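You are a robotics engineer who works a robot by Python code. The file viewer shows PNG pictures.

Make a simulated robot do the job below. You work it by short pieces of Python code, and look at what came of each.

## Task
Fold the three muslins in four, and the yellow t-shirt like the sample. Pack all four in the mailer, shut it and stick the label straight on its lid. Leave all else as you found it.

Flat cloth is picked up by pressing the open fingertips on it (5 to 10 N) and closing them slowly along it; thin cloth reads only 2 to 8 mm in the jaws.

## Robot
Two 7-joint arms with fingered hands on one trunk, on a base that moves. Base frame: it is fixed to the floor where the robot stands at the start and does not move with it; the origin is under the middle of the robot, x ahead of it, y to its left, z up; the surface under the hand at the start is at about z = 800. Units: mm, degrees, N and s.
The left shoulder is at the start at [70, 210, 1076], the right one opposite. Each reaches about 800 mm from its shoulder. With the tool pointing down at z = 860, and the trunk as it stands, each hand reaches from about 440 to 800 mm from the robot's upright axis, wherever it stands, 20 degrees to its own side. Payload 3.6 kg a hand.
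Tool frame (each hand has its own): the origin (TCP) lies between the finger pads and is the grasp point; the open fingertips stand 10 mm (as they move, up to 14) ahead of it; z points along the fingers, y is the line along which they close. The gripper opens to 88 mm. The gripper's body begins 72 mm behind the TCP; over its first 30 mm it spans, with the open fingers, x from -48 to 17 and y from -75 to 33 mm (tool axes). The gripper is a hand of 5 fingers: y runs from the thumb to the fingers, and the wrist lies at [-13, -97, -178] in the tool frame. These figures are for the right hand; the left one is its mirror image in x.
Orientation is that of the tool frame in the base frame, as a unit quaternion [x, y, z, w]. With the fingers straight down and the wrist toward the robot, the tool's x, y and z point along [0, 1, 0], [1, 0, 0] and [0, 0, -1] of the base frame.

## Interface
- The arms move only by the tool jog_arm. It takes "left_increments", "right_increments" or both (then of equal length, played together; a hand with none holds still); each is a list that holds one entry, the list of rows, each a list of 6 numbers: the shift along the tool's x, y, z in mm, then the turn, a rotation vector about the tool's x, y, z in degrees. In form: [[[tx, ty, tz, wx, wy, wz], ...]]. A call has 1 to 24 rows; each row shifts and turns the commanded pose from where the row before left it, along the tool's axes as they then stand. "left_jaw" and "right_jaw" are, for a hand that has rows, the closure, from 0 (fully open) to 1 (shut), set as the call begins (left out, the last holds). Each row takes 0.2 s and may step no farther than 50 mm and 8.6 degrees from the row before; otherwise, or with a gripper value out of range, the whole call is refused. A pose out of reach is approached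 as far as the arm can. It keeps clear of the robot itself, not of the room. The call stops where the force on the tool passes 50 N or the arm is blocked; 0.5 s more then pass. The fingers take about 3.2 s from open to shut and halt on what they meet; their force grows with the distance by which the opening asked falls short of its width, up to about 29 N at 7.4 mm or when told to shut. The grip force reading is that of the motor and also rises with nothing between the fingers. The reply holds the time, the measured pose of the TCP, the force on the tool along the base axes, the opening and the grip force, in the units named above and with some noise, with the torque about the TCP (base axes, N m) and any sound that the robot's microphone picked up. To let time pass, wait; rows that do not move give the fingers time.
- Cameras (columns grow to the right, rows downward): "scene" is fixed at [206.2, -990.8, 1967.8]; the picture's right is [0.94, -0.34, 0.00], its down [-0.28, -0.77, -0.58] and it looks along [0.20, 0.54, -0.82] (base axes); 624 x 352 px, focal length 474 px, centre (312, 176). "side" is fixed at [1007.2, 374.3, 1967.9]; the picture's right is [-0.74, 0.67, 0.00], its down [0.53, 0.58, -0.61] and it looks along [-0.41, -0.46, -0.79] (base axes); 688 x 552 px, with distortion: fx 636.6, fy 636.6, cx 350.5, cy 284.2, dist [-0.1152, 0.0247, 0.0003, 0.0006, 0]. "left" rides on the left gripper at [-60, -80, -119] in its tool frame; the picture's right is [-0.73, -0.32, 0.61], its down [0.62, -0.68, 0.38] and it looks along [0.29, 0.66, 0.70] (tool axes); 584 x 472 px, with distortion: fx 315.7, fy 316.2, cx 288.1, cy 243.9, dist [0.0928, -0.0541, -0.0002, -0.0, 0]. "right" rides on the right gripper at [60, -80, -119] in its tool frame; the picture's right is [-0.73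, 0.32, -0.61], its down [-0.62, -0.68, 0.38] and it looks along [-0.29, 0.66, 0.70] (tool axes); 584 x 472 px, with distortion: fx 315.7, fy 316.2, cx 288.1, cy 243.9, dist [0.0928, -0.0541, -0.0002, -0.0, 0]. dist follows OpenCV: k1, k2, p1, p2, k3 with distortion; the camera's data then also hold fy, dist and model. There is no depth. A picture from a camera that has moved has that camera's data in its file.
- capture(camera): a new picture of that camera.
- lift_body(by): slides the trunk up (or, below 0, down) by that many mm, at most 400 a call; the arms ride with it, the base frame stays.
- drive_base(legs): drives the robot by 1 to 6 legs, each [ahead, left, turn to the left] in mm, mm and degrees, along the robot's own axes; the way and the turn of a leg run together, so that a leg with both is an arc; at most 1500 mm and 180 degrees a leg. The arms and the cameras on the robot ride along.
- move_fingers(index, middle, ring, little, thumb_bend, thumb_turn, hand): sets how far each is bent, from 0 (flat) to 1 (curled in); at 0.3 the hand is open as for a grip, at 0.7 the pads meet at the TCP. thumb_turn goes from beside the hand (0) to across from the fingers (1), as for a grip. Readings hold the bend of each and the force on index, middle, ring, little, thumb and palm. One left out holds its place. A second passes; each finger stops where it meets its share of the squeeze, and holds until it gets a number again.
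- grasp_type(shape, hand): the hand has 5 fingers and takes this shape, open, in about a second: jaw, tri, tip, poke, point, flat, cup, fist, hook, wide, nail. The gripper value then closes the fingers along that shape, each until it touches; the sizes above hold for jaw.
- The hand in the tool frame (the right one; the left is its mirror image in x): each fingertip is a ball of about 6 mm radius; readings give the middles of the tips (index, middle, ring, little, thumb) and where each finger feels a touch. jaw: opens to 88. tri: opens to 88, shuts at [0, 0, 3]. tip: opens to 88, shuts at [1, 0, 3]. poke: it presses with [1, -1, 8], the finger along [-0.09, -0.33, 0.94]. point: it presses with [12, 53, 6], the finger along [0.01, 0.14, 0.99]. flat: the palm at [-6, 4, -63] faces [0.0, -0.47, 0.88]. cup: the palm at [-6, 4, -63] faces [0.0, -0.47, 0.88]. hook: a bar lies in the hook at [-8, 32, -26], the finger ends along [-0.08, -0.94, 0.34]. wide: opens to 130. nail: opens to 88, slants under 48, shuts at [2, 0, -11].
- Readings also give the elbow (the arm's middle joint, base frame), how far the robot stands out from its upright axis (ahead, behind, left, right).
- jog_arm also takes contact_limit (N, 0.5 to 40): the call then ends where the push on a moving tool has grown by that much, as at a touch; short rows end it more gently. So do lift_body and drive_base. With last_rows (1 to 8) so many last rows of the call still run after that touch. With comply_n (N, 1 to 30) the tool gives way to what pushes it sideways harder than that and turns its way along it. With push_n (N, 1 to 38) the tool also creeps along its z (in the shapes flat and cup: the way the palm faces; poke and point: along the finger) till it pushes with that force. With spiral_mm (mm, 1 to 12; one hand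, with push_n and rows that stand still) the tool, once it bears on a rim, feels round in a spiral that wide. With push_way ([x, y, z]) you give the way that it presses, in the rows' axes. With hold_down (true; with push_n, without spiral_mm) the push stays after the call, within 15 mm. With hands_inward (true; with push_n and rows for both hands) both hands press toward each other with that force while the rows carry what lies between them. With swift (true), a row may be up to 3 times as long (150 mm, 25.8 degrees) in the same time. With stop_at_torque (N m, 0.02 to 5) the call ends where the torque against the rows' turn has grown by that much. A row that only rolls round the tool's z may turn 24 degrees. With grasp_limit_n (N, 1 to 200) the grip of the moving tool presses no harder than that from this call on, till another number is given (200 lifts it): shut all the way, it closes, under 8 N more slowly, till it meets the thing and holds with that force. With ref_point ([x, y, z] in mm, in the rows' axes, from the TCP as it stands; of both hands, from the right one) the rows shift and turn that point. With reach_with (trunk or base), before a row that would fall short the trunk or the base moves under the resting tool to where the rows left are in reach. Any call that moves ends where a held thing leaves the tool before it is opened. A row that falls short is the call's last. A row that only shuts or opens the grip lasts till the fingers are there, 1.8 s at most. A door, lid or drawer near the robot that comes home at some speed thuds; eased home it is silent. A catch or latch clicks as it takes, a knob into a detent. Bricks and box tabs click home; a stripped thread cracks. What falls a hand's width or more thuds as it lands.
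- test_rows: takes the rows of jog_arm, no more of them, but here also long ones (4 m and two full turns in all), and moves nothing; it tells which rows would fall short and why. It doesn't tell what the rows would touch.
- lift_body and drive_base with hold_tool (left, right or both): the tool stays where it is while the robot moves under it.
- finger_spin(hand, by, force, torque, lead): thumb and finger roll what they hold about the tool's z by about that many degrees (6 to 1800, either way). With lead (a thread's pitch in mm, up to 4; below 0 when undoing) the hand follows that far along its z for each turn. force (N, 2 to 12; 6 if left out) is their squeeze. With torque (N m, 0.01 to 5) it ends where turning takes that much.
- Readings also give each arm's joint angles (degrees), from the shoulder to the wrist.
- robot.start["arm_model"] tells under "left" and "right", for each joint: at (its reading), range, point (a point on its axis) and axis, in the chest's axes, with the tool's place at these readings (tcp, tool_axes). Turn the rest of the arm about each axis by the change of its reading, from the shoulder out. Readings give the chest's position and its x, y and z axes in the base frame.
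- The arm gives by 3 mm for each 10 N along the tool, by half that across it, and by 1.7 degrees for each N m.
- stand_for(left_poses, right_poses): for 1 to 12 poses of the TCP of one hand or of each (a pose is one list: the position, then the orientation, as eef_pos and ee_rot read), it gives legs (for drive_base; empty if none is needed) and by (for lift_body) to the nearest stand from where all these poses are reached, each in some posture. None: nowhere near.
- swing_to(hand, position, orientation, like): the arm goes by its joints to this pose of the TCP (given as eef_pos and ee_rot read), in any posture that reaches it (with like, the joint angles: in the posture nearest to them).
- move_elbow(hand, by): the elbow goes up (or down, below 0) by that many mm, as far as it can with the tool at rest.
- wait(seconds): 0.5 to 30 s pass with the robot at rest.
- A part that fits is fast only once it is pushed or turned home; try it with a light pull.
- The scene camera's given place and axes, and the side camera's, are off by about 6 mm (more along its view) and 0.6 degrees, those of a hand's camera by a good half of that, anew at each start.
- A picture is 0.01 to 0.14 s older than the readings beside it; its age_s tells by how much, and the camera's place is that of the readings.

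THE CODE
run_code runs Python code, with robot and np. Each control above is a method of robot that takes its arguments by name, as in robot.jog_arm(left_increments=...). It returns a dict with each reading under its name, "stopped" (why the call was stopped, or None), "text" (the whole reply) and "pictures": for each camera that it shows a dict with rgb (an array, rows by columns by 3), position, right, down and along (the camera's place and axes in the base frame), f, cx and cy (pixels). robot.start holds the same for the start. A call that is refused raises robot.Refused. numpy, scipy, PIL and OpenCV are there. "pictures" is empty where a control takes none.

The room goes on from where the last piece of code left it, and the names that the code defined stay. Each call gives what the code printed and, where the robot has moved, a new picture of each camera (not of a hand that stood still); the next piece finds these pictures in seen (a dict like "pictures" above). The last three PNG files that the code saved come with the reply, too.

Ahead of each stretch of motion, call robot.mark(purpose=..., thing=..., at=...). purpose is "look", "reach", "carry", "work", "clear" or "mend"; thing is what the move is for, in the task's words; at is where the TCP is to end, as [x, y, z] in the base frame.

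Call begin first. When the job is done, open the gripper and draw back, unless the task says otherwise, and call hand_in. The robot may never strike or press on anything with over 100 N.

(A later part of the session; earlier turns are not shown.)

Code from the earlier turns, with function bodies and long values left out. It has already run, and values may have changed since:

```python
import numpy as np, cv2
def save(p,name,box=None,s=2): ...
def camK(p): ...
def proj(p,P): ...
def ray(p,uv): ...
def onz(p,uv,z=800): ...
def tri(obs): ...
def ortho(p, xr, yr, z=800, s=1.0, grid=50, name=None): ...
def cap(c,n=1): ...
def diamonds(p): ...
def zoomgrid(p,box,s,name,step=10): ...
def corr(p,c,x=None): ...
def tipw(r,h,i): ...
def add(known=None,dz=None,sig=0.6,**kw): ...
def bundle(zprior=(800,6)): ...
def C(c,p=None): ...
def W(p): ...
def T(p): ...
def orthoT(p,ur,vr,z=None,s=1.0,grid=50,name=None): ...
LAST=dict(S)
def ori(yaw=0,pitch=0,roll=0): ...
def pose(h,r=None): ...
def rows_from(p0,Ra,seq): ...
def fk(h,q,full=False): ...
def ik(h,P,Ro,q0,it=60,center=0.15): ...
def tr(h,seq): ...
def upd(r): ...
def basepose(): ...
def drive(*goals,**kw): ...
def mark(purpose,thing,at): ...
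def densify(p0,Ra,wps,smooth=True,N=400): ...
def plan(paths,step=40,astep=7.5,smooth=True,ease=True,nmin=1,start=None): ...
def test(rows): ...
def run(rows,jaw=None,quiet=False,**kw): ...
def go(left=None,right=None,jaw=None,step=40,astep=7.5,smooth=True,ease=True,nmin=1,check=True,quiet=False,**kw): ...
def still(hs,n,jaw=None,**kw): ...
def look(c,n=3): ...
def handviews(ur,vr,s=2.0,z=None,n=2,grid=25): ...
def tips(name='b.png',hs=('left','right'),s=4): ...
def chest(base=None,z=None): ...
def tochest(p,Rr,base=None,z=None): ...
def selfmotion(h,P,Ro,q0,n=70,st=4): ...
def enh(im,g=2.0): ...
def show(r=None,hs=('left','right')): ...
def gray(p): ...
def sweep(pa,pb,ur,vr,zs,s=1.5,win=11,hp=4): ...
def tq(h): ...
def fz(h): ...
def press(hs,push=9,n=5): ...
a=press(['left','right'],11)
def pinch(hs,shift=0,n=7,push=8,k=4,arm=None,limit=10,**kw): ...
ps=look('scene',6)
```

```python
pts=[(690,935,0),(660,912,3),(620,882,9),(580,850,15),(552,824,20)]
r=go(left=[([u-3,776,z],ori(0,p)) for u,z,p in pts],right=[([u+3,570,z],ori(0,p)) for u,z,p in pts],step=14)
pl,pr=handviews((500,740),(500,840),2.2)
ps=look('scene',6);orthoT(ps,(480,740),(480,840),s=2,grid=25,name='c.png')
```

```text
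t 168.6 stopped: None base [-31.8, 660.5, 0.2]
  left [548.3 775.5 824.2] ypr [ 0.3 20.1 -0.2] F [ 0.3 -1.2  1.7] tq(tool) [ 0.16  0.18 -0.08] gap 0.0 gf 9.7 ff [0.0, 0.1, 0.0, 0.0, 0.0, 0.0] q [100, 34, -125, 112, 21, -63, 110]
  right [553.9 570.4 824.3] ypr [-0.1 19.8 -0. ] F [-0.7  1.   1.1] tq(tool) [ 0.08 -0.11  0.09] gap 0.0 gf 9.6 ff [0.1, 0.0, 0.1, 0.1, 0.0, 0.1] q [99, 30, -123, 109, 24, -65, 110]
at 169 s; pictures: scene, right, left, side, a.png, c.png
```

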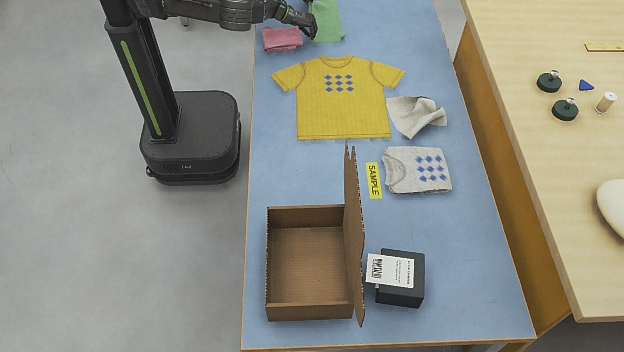

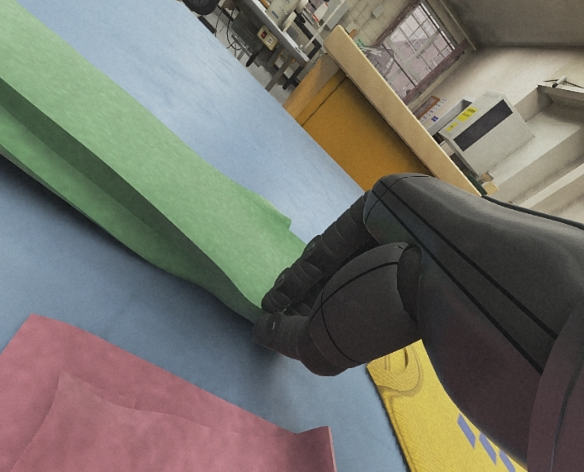

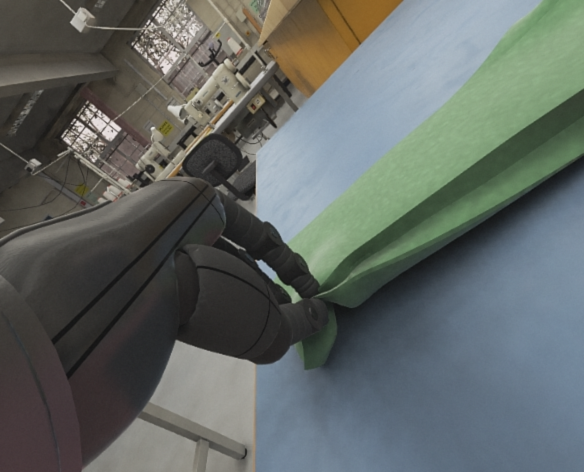

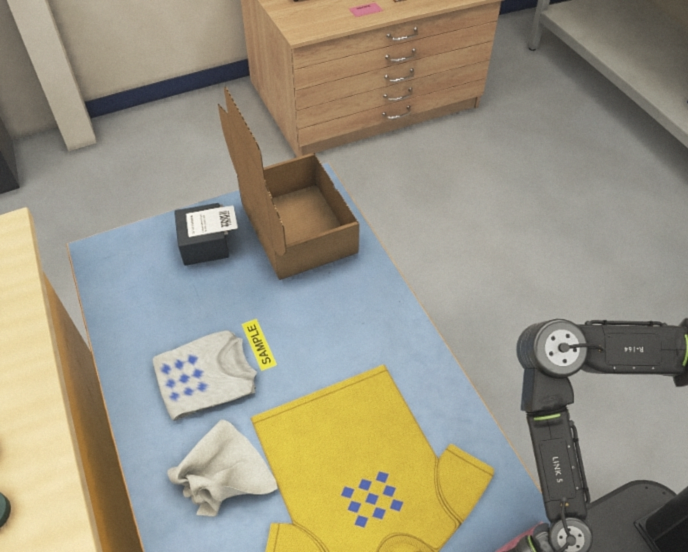

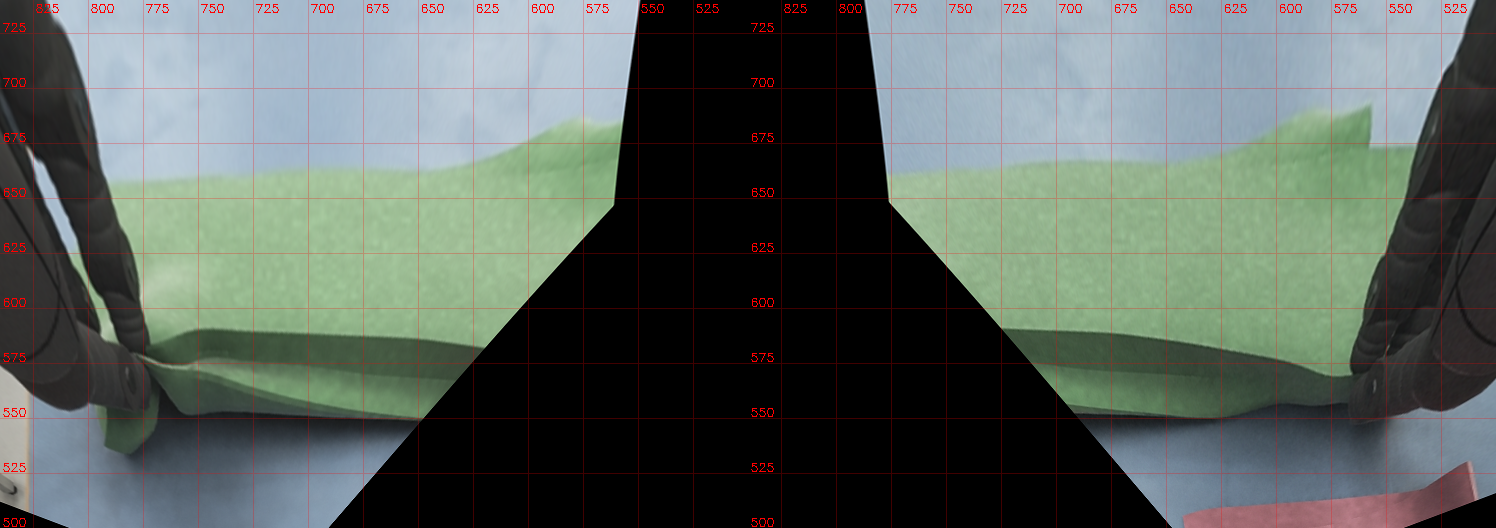

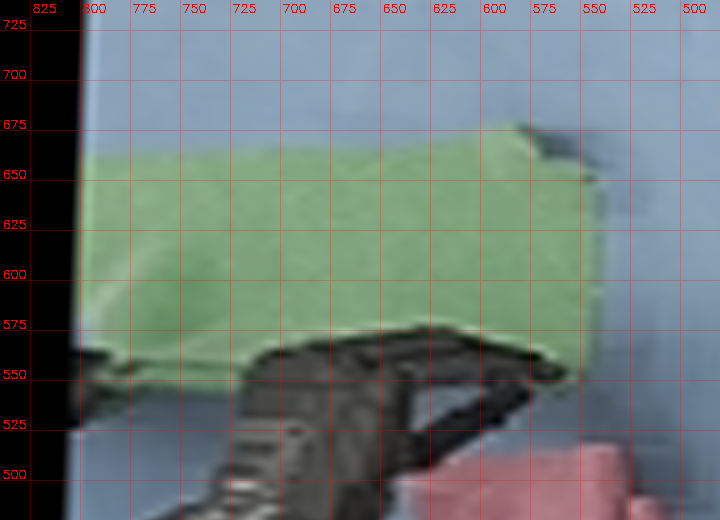

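```python
mark('clear','green muslin',[540,672,900])
rows=plan({'left':[([536,776,826],ori(0,17))],'right':[([541,570,826],ori(0,17))]},nmin=5,ease=False)
r=run(rows,jaw=0.55,quiet=True)
r=go(left=[([535,778,865],ori(0,10)),([560,800,915],ori(-15,0))],right=[([538,566,865],ori(0,10)),([560,500,930],ori(0,0))])
pl,pr=handviews((500,740),(500,840),2.2,n=4)
save(np.hstack([enh(pl['rgb'],1.5)[20:440,230:584],enh(pr['rgb'],1.5)[20:440,0:354]]),'b.png',None,2.2)
ps=look('scene',8);orthoT(ps,(480,740),(480,840),s=2,grid=25,name='c.png')
```

```text
t 171.7 stopped: None base [-31.8, 660.5, 0.2]
  left [559.7 800.7 915.1] ypr [-15.3  -0.1   0.2] F [-0.5 -0.5  0. ] tq(tool) [-0.05  0.08 -0.01] gap 37.1 gf 0.1 ff [0.1, 0.0, 0.0, 0.1, 0.1, 0.0] q [117, 38, -124, 100, 78, -45, 54]
  right [560.5 500.1 930.5] ypr [ 0.1 -0.2 -0.1] F [-2.3  0.9 -0.4] tq(tool) [-0.26 -0.1   0.09] gap 39.5 gf 0.1 ff [0.1, 0.0, 0.1, 0.0, 0.0, 0.1] q [117, 39, -120, 101, 73, -56, 69]
at 172 s; pictures: scene, right, left, side, a.png, b.png, c.png
```

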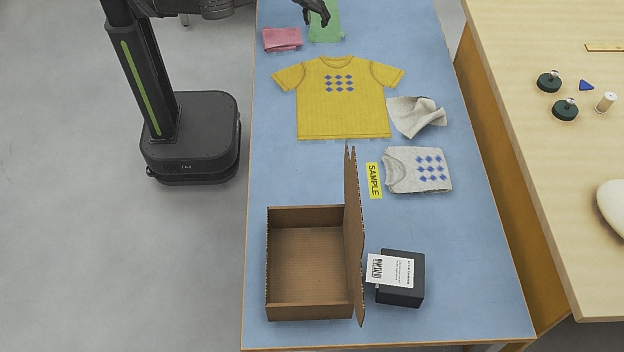

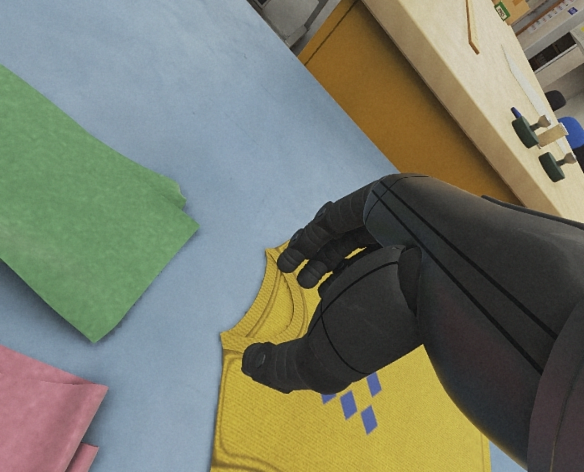

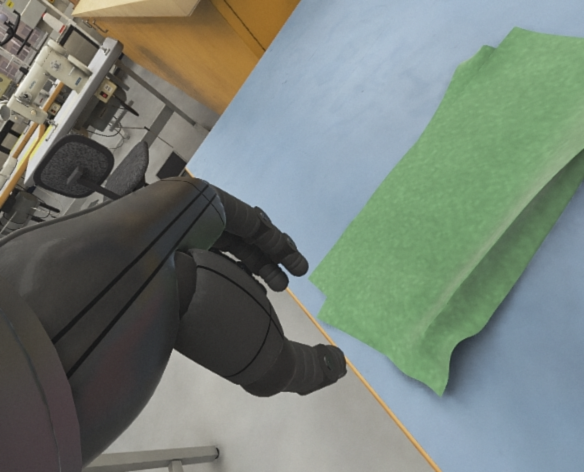

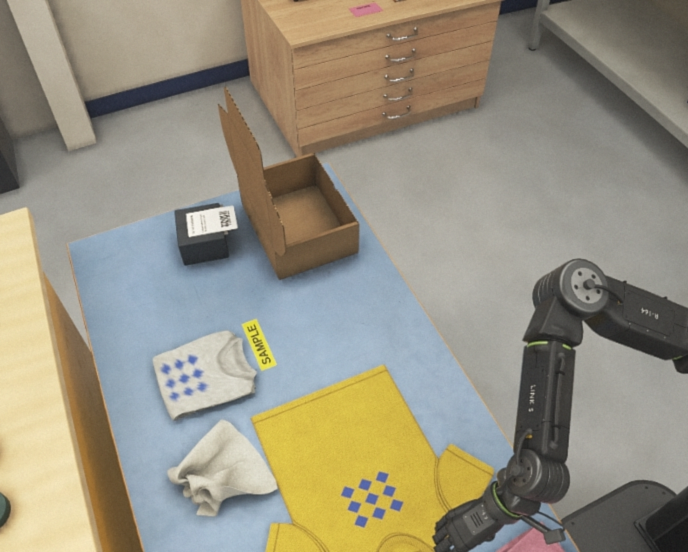

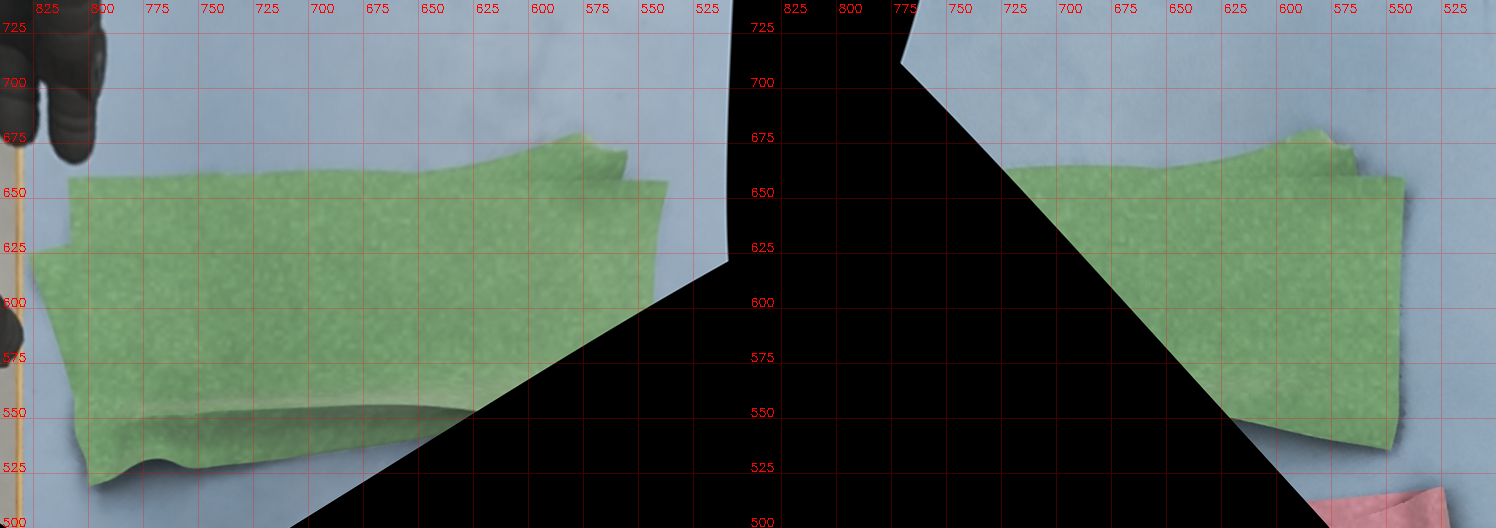

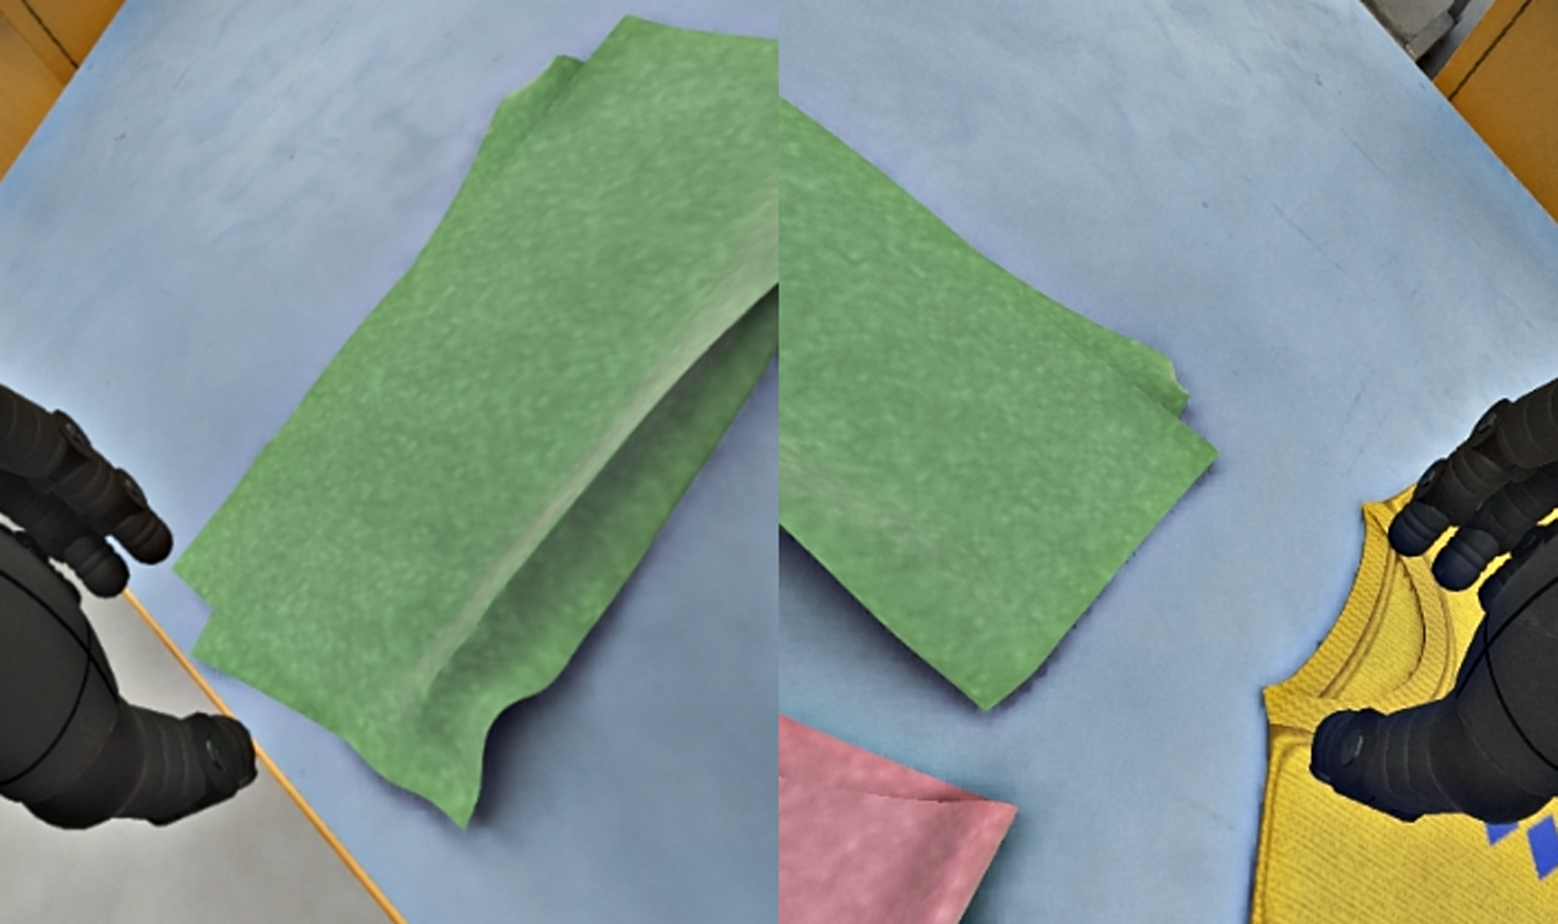

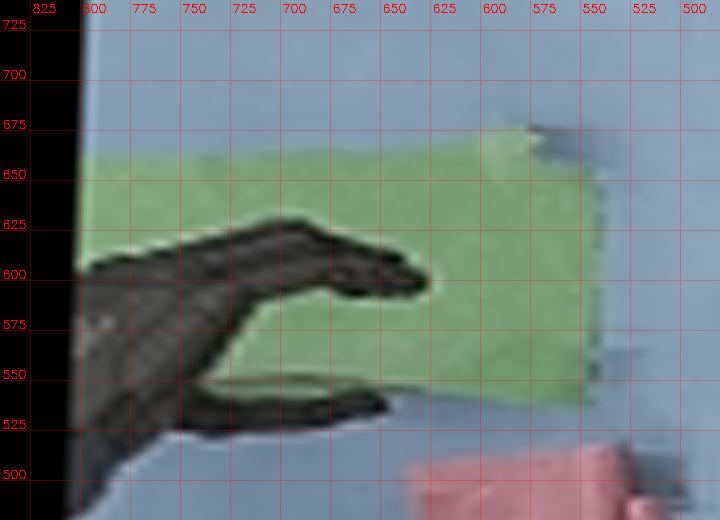

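```python
mark('mend','green muslin',[639,787,811])
r=go(left=[([632,788,845],ori(0,0.1)),([639,787,815],ori(0,0.1))],jaw=0.73,quiet=True)
a=press(['left'],11)
tips('a.png',('left',))
```

```text
t 174.5 stopped: None base [-31.8, 660.5, 0.2]
  left [639.1 785.9 810.2] ypr [ 0.2  0.3 -0.1] F [-0.9 -0.5 12.3] tq(tool) [ 0.05  0.07 -0.04] gap 25.2 gf 0.1 ff [0.0, 0.0, 0.0, 0.0, 0.0, 0.1] q [98, 23, -122, 73, 69, -43, 68]
left push 11.9 arm toward fingers -5.0 half span 18.6
at 175 s; pictures: scene, left, side, a.png
```

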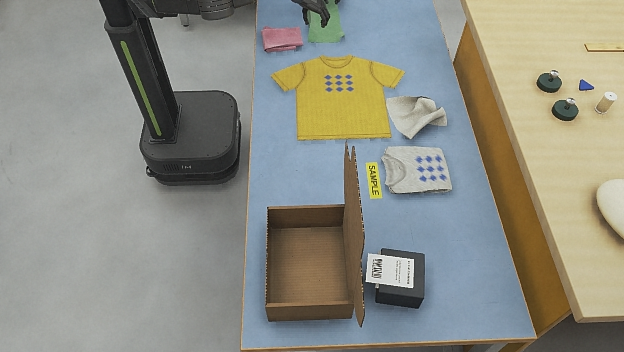

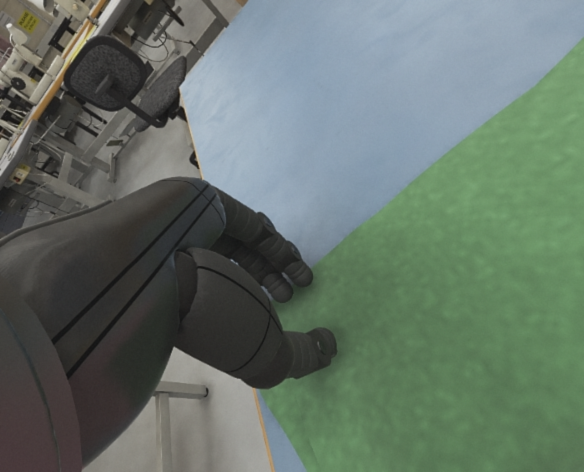

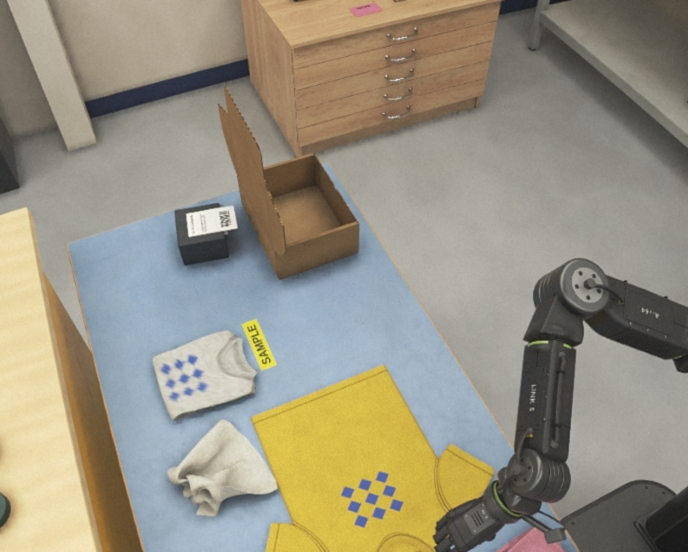

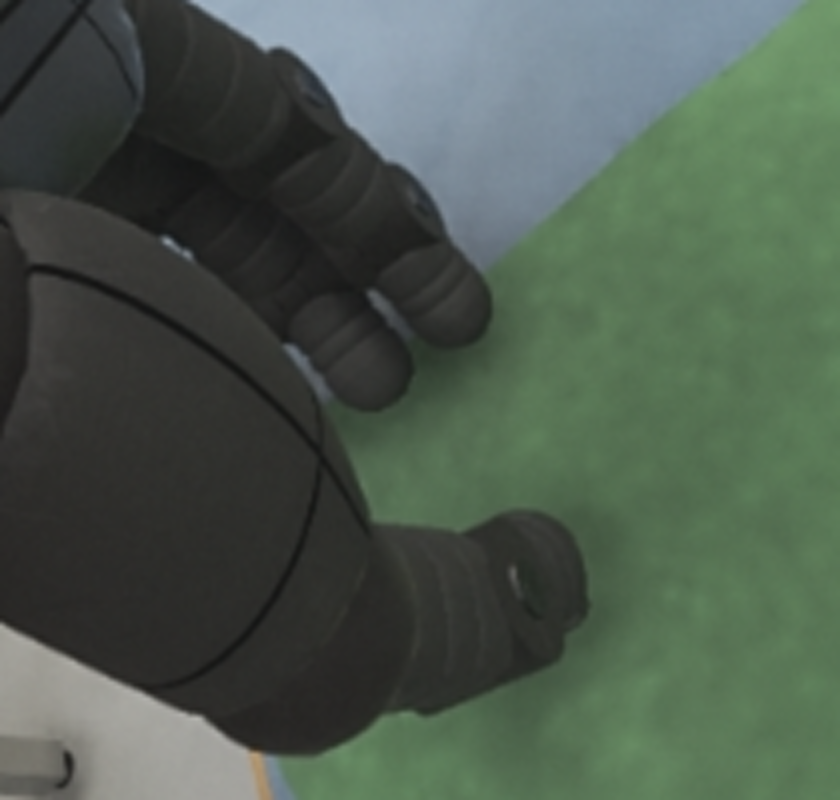

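```python
r=pinch(['left'],-8,push=11,arm=a)
print(LAST['left_fingertips'])
tips('b.png',('left',))
if not r['stopped']:
    r=go(left=[([622,786,832],ori(0,0)),([590,788,862],ori(3,0))],step=12)
pl,pr=handviews((480,740),(500,850),2.2,n=3)
ps=look('scene',6);orthoT(ps,(480,740),(480,840),s=2,grid=25,name='c.png')
```

```text
t 176.4 stopped: None base [-31.8, 660.5, 0.2]
  left [632.4 786.2 811.4] ypr [ 0.4  0.6 -0.2] F [ 1.3 -0.   9.9] tq(tool) [-0.03 -0.   -0.01] gap 0.0 gf 10.3 ff [0.1, 0.0, 0.0, 0.1, 0.0, 0.0] q [99, 24, -122, 76, 67, -44, 70]
[[-7.3, 1.5, 3.1], [8.8, 3.0, 4.0], [23.3, -2.7, -0.7], [35.6, 0.5, -11.0], [0.9, -5.3, 3.6]]
t 178.8 stopped: None base [-31.8, 660.5, 0.2]
  left [589.2 788.  856.7] ypr [ 2.7 -0.3 -0. ] F [-0.4 -0.5  0. ] tq(tool) [-0.05  0.08 -0.01] gap 0.0 gf 10.2 ff [0.0, 0.1, 0.1, 0.0, 0.1, 0.0] q [107, 30, -122, 91, 66, -52, 78]
at 179 s; pictures: scene, left, side, b.png, a.png, c.png
```

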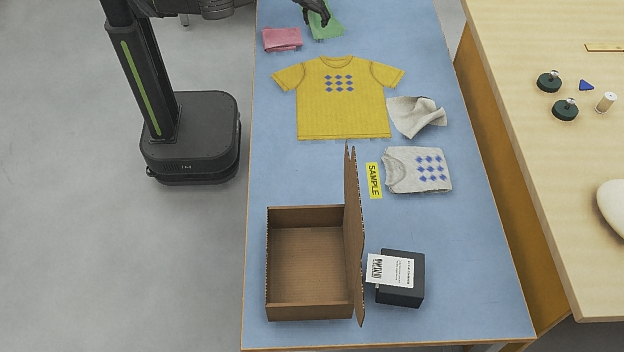

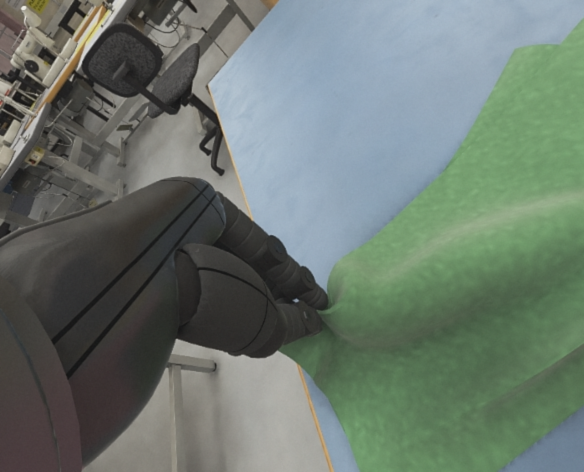

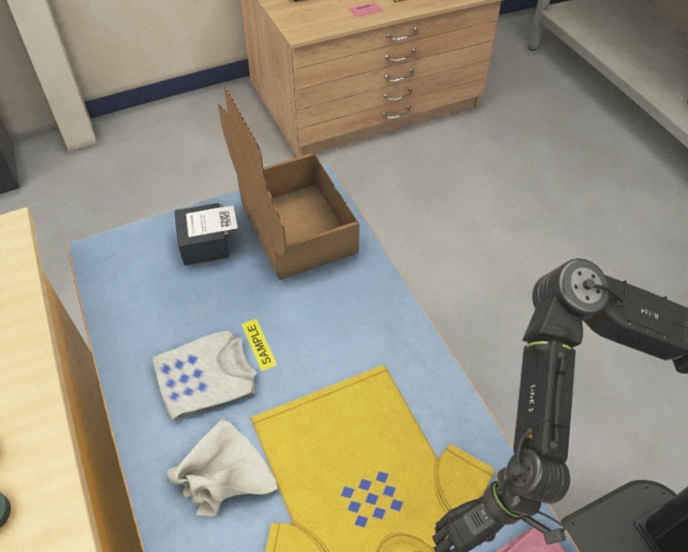

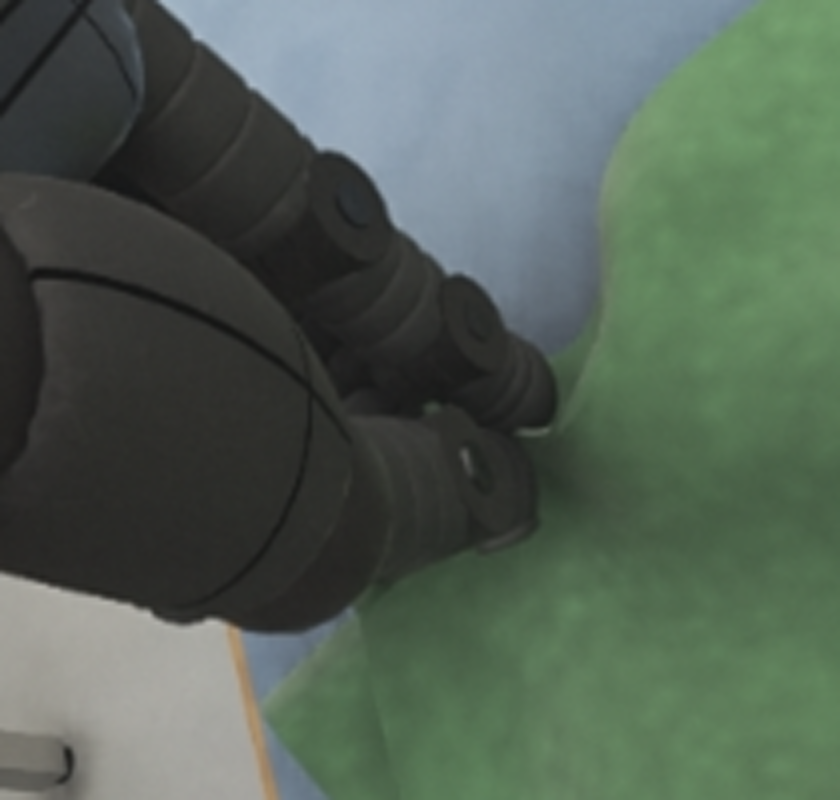

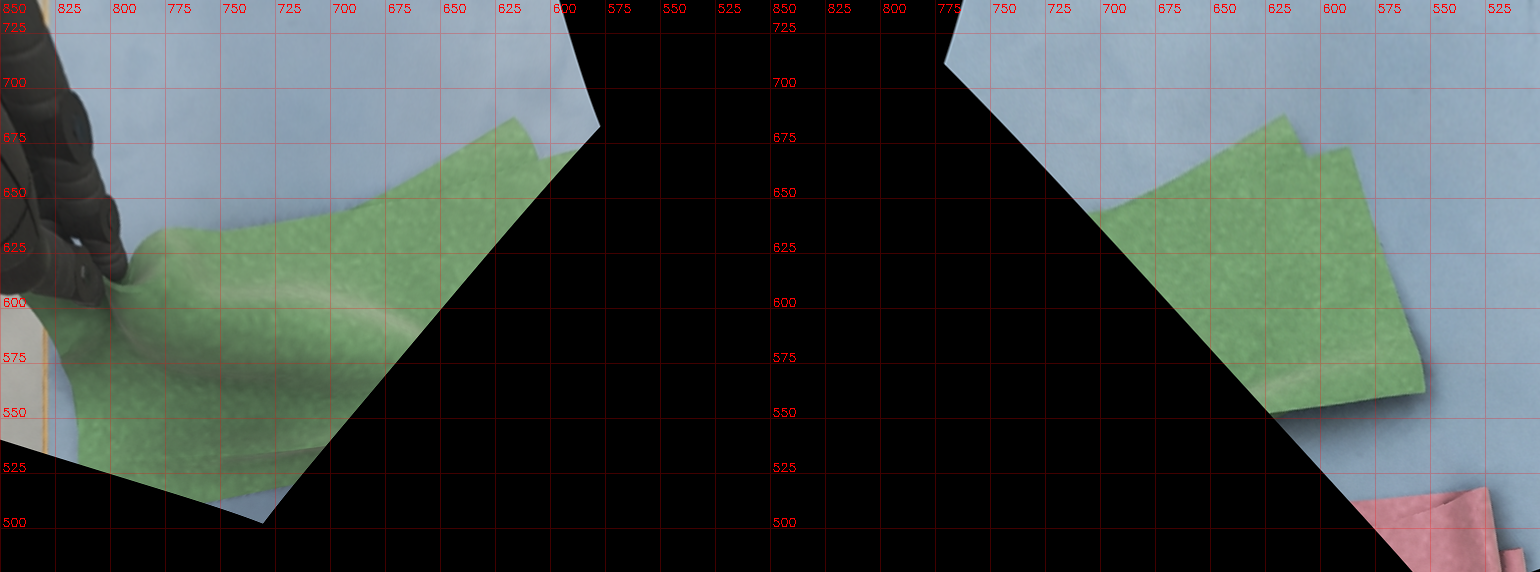

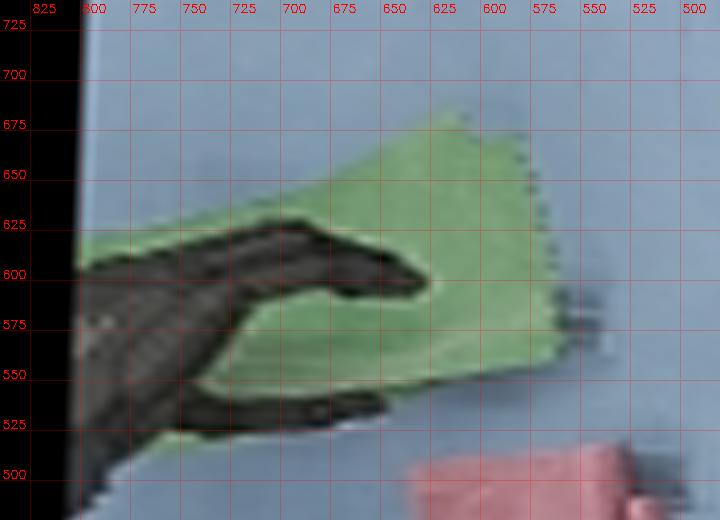

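```python
mark('mend','green muslin',[636,786,811])
r=go(left=[([625,787,835],ori(3,0.3)),([636,787,816],ori(5,0.3))],right=[([610,560,890],ori(10,0.4)),([645,584,850],ori(17,0.4))],jaw={'right':0.74},step=25,quiet=True)
r=still(['left'],3,push_n=6,quiet=True)
r=run({'left':[[0,2.6,0,0,0,0]]*6},jaw=0.66,push_n=6)
r=go(left=[([648,788,865],ori(0,0))],step=20)
pl,pr=handviews((520,740),(520,850),2.2,n=4)
ps=look('scene',6);orthoT(ps,(480,740),(480,840),s=2,grid=25,name='c.png')
```

```text
t 183.7 stopped: None base [-31.9, 660.4, 0.2]
  left [651.  788.7 810.9] ypr [5.1 0.1 0.2] F [-2.3 -0.5  7. ] tq(tool) [ 0.13  0.07 -0.04] gap 31.8 gf 0.0 ff [0.0, 0.1, 0.1, 0.1, 0.0, 0.1] q [97, 21, -120, 69, 69, -47, 70]
t 185.2 stopped: None base [-31.8, 660.5, 0.2]
  left [648.3 788.  862.4] ypr [-0.   0.2 -0.1] F [ 0.  -0.4 -0.7] tq(tool) [-0.05  0.04  0.  ] gap 30.8 gf 0.1 ff [0.0, 0.0, 0.0, 0.0, 0.0, 0.1] q [102, 24, -116, 73, 74, -49, 60]
at 185 s; pictures: scene, right, left, side, a.png, c.png
```

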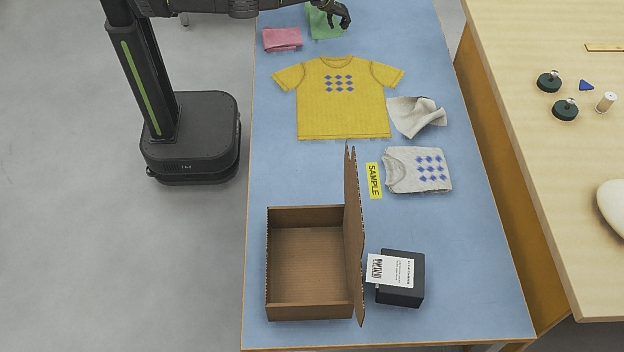

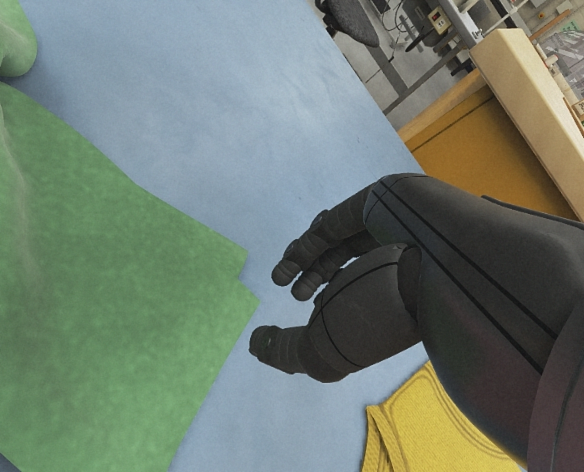

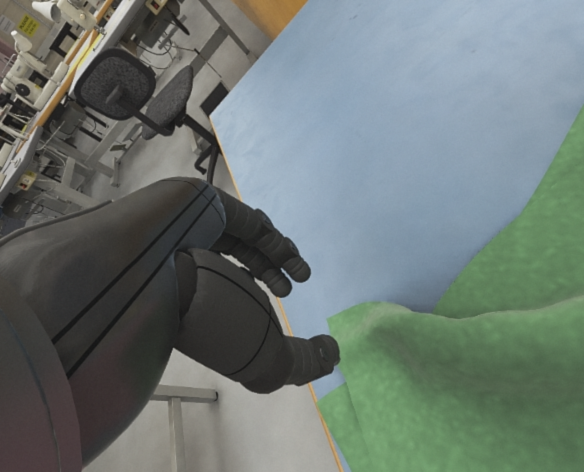

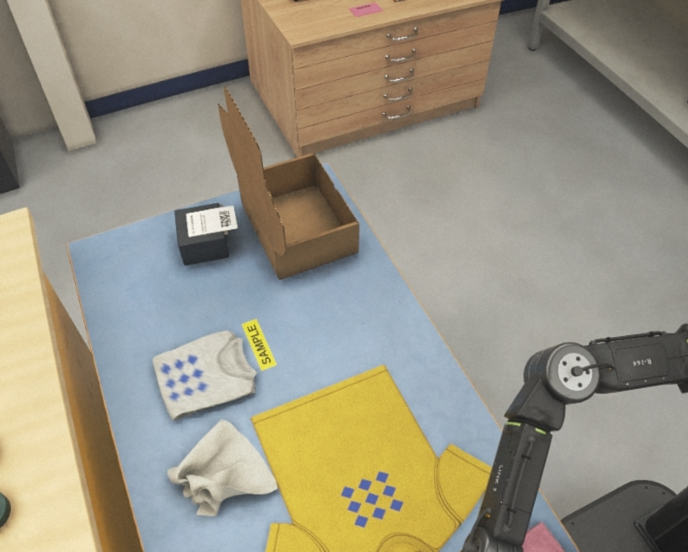

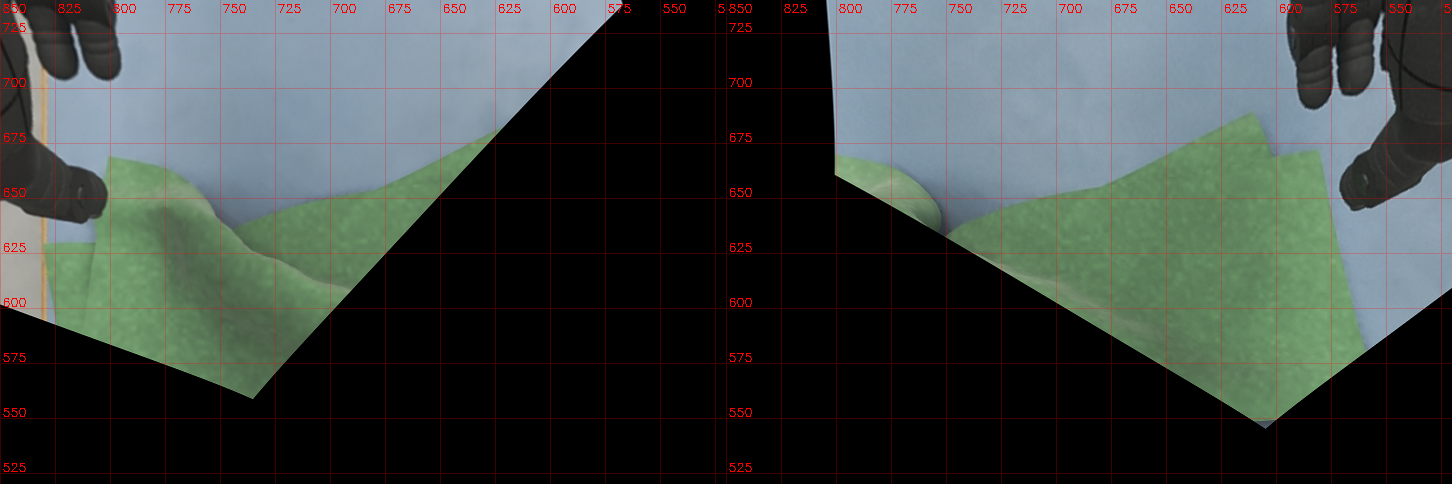

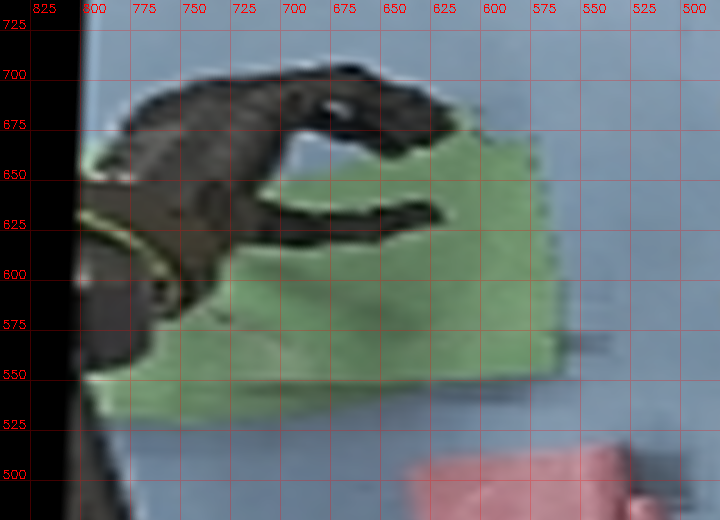

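```python
mark('mend','green muslin',[650,687,811])
r=go(left=[([648.5,788,815],ori(-5,0.6))],right=[([652,585,816],ori(17,0.3,-1.5))],jaw=0.775,step=14,quiet=True)
a=press(['left','right'],11)
tips('a.png')
```

```text
t 188.3 stopped: None base [-31.9, 660.4, 0.2]
  left [647.2 788.1 809.8] ypr [-4.8  0.4  0.2] F [-2.6  0.4 10.3] tq(tool) [ 0.13  0.   -0.01] gap 21.0 gf 9.4 ff [0.1, 0.1, 0.0, 0.1, 0.1, 0.0] q [96, 23, -118, 70, 71, -42, 57]
  right [651.4 585.4 811.3] ypr [17.   0.9 -1.2] F [-1.9  0.4 12.9] tq(tool) [ 0.04 -0.09  0.06] gap 18.9 gf 0.0 ff [0.0, 0.1, 0.1, 0.0, 0.1, 0.1] q [94, 18, -117, 65, 78, -38, 43]
left push 9.7 arm toward fingers -11.6 half span 16.5
right push 12.5 arm toward fingers -9.6 half span 15.4
at 189 s; pictures: scene, right, left, side, a.png
```

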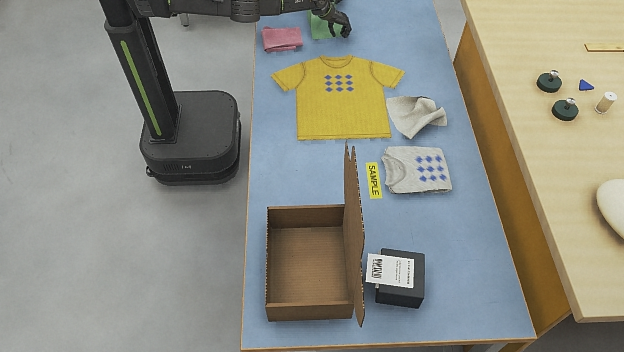

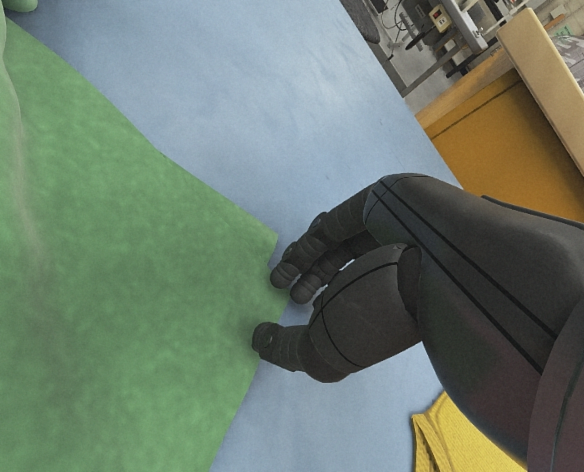

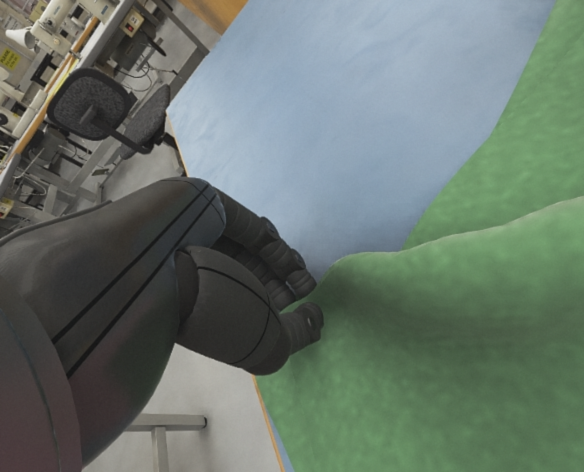

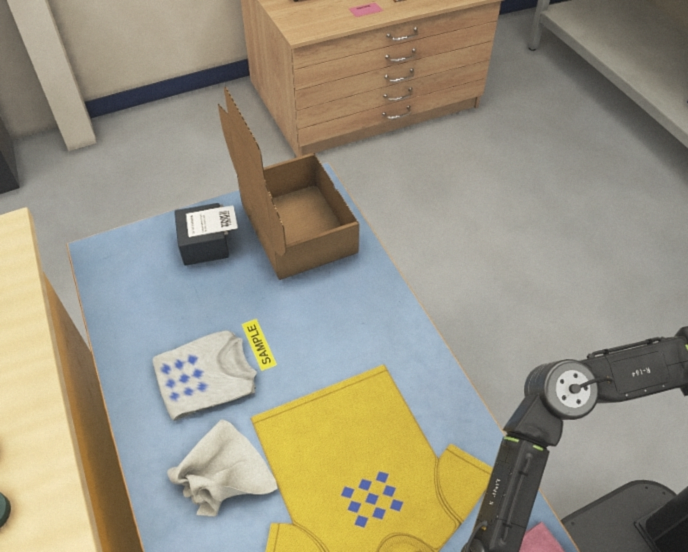

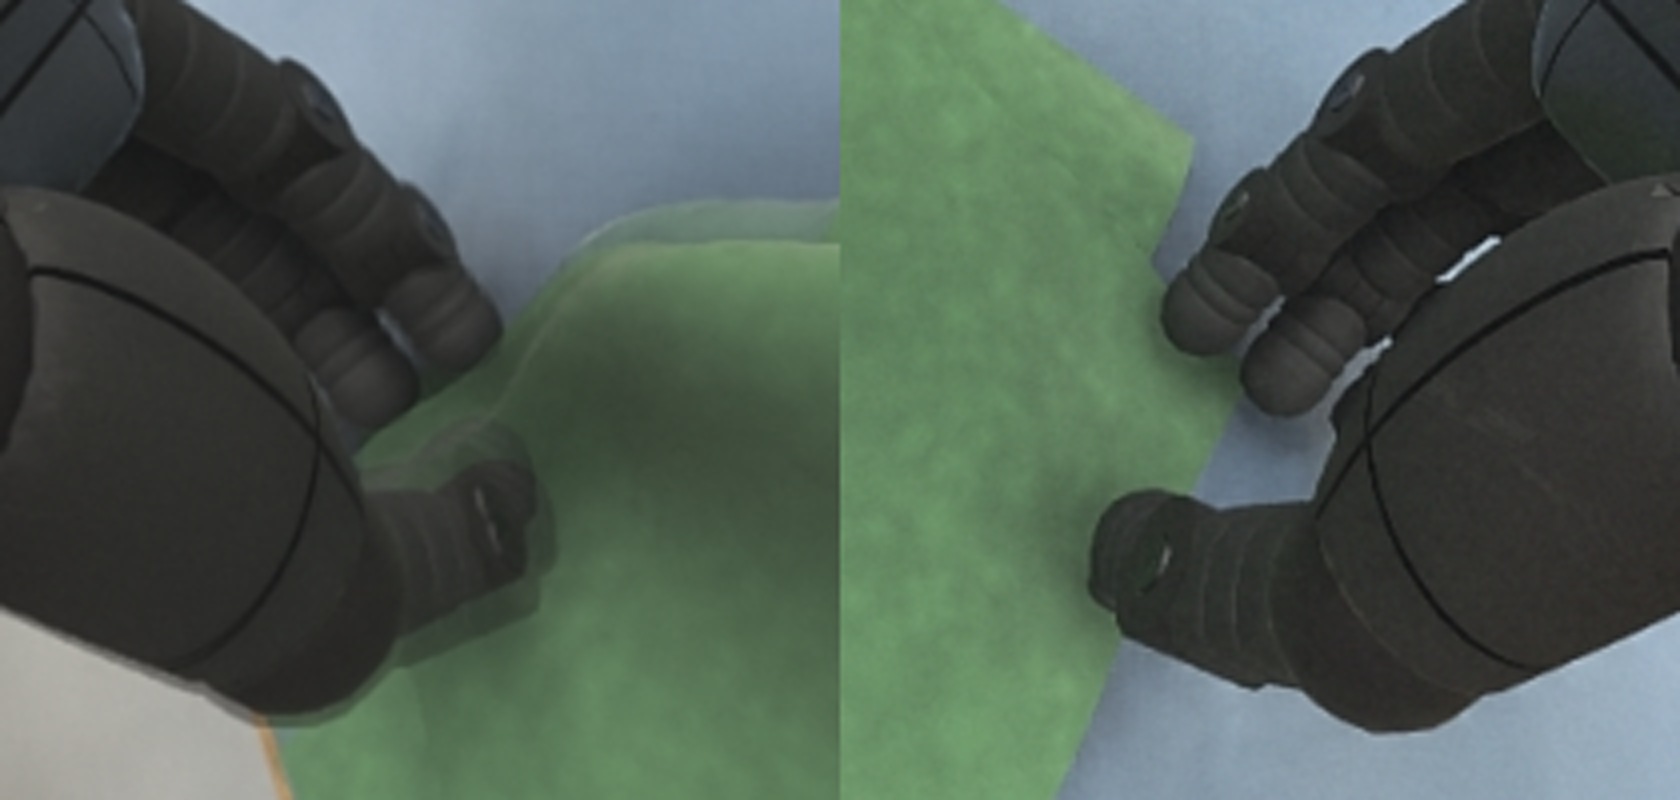

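```python
show()
tips('t.png',['left','right'])
```

```text
t 188.3 stopped: None base [-31.9, 660.4, 0.2]
  left [647.2 788.1 809.8] ypr [-4.8  0.4  0.2] F [-2.6  0.4 10.3] tq(tool) [ 0.13  0.   -0.01] gap 21.0 gf 9.4 ff [0.1, 0.1, 0.0, 0.1, 0.1, 0.0] q [96, 23, -118, 70, 71, -42, 57]
  right [651.4 585.4 811.3] ypr [17.   0.9 -1.2] F [-1.9  0.4 12.9] tq(tool) [ 0.04 -0.09  0.06] gap 18.9 gf 0.0 ff [0.0, 0.1, 0.1, 0.0, 0.1, 0.1] q [94, 18, -117, 65, 78, -38, 43]
at 189 s; pictures: t.png
```

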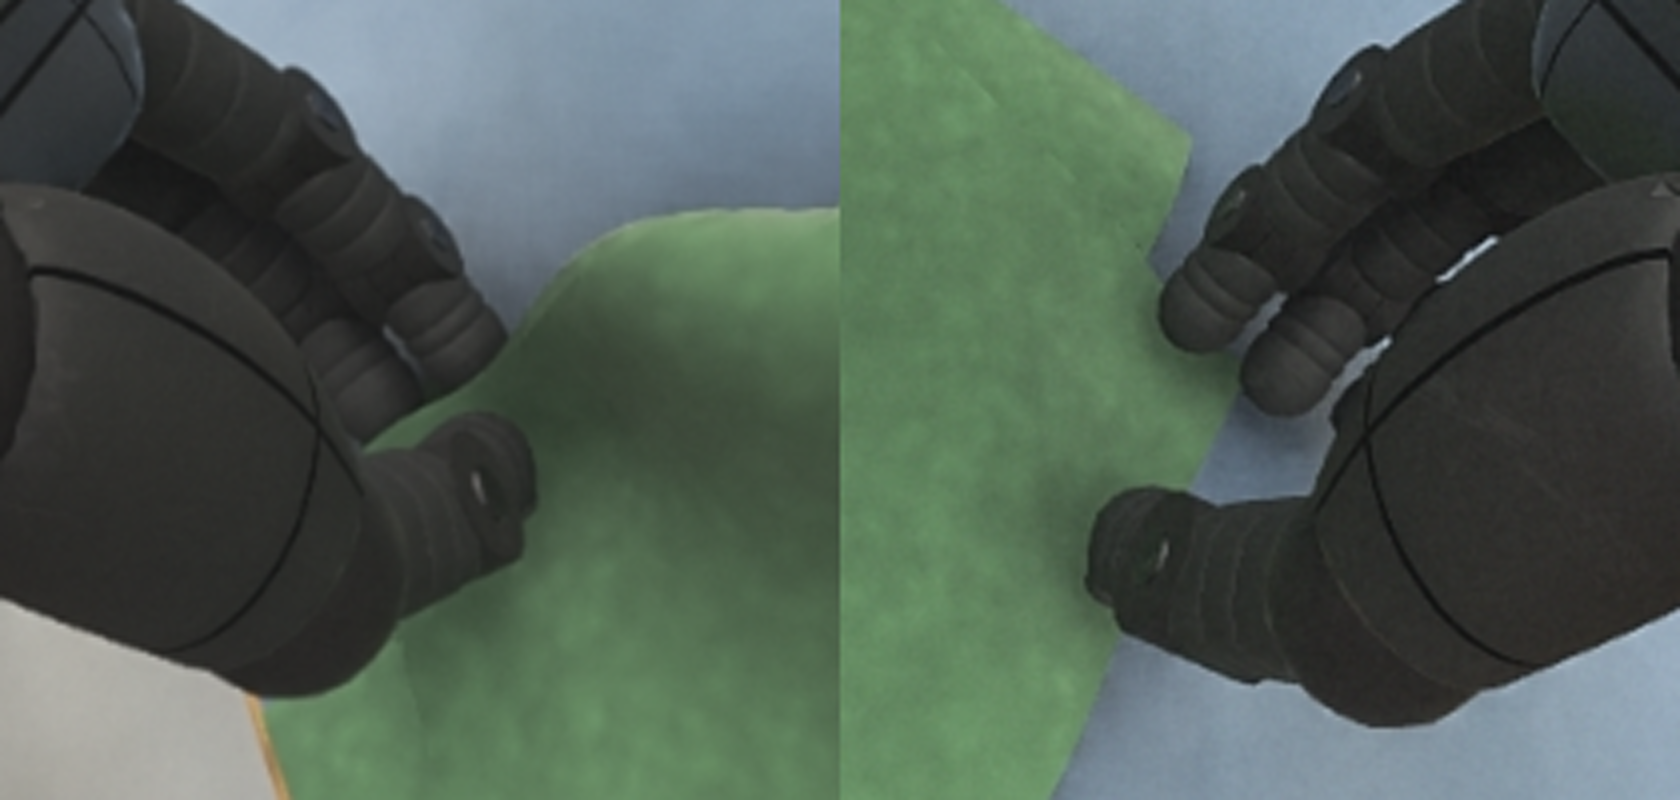

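```python
mark('reach','green muslin top corners',[643,788,810])
r=pinch(['left','right'],shift={'left':-3,'right':-6},push=10,arm={'left':-5,'right':-8})
tips('t.png',['left','right'])
p=look('side',3); orthoT(p,(340,1050),(400,860),s=1.5,name='s.png')
```

```text
t 190.9 stopped: None base [-31.9, 660.4, 0.2]
  left [646.  788.4 809.2] ypr [-4.8  0.8  0.2] F [ 0.6 -0.5  9.4] tq(tool) [-0.12  0.01 -0.03] gap 8.8 gf 10.3 ff [0.0, 0.0, 0.0, 0.1, 0.1, 0.1] q [96, 24, -118, 71, 70, -41, 59]
  right [645.7 583.8 811.8] ypr [17.   1.  -1.6] F [-2.   1.  10.2] tq(tool) [-0.2  -0.06  0.04] gap 0.0 gf 9.9 ff [0.0, 0.0, 0.1, 0.0, 0.0, 0.1] q [95, 19, -118, 68, 75, -38, 46]
at 192 s; pictures: scene, right, left, side, t.png, s.png
```

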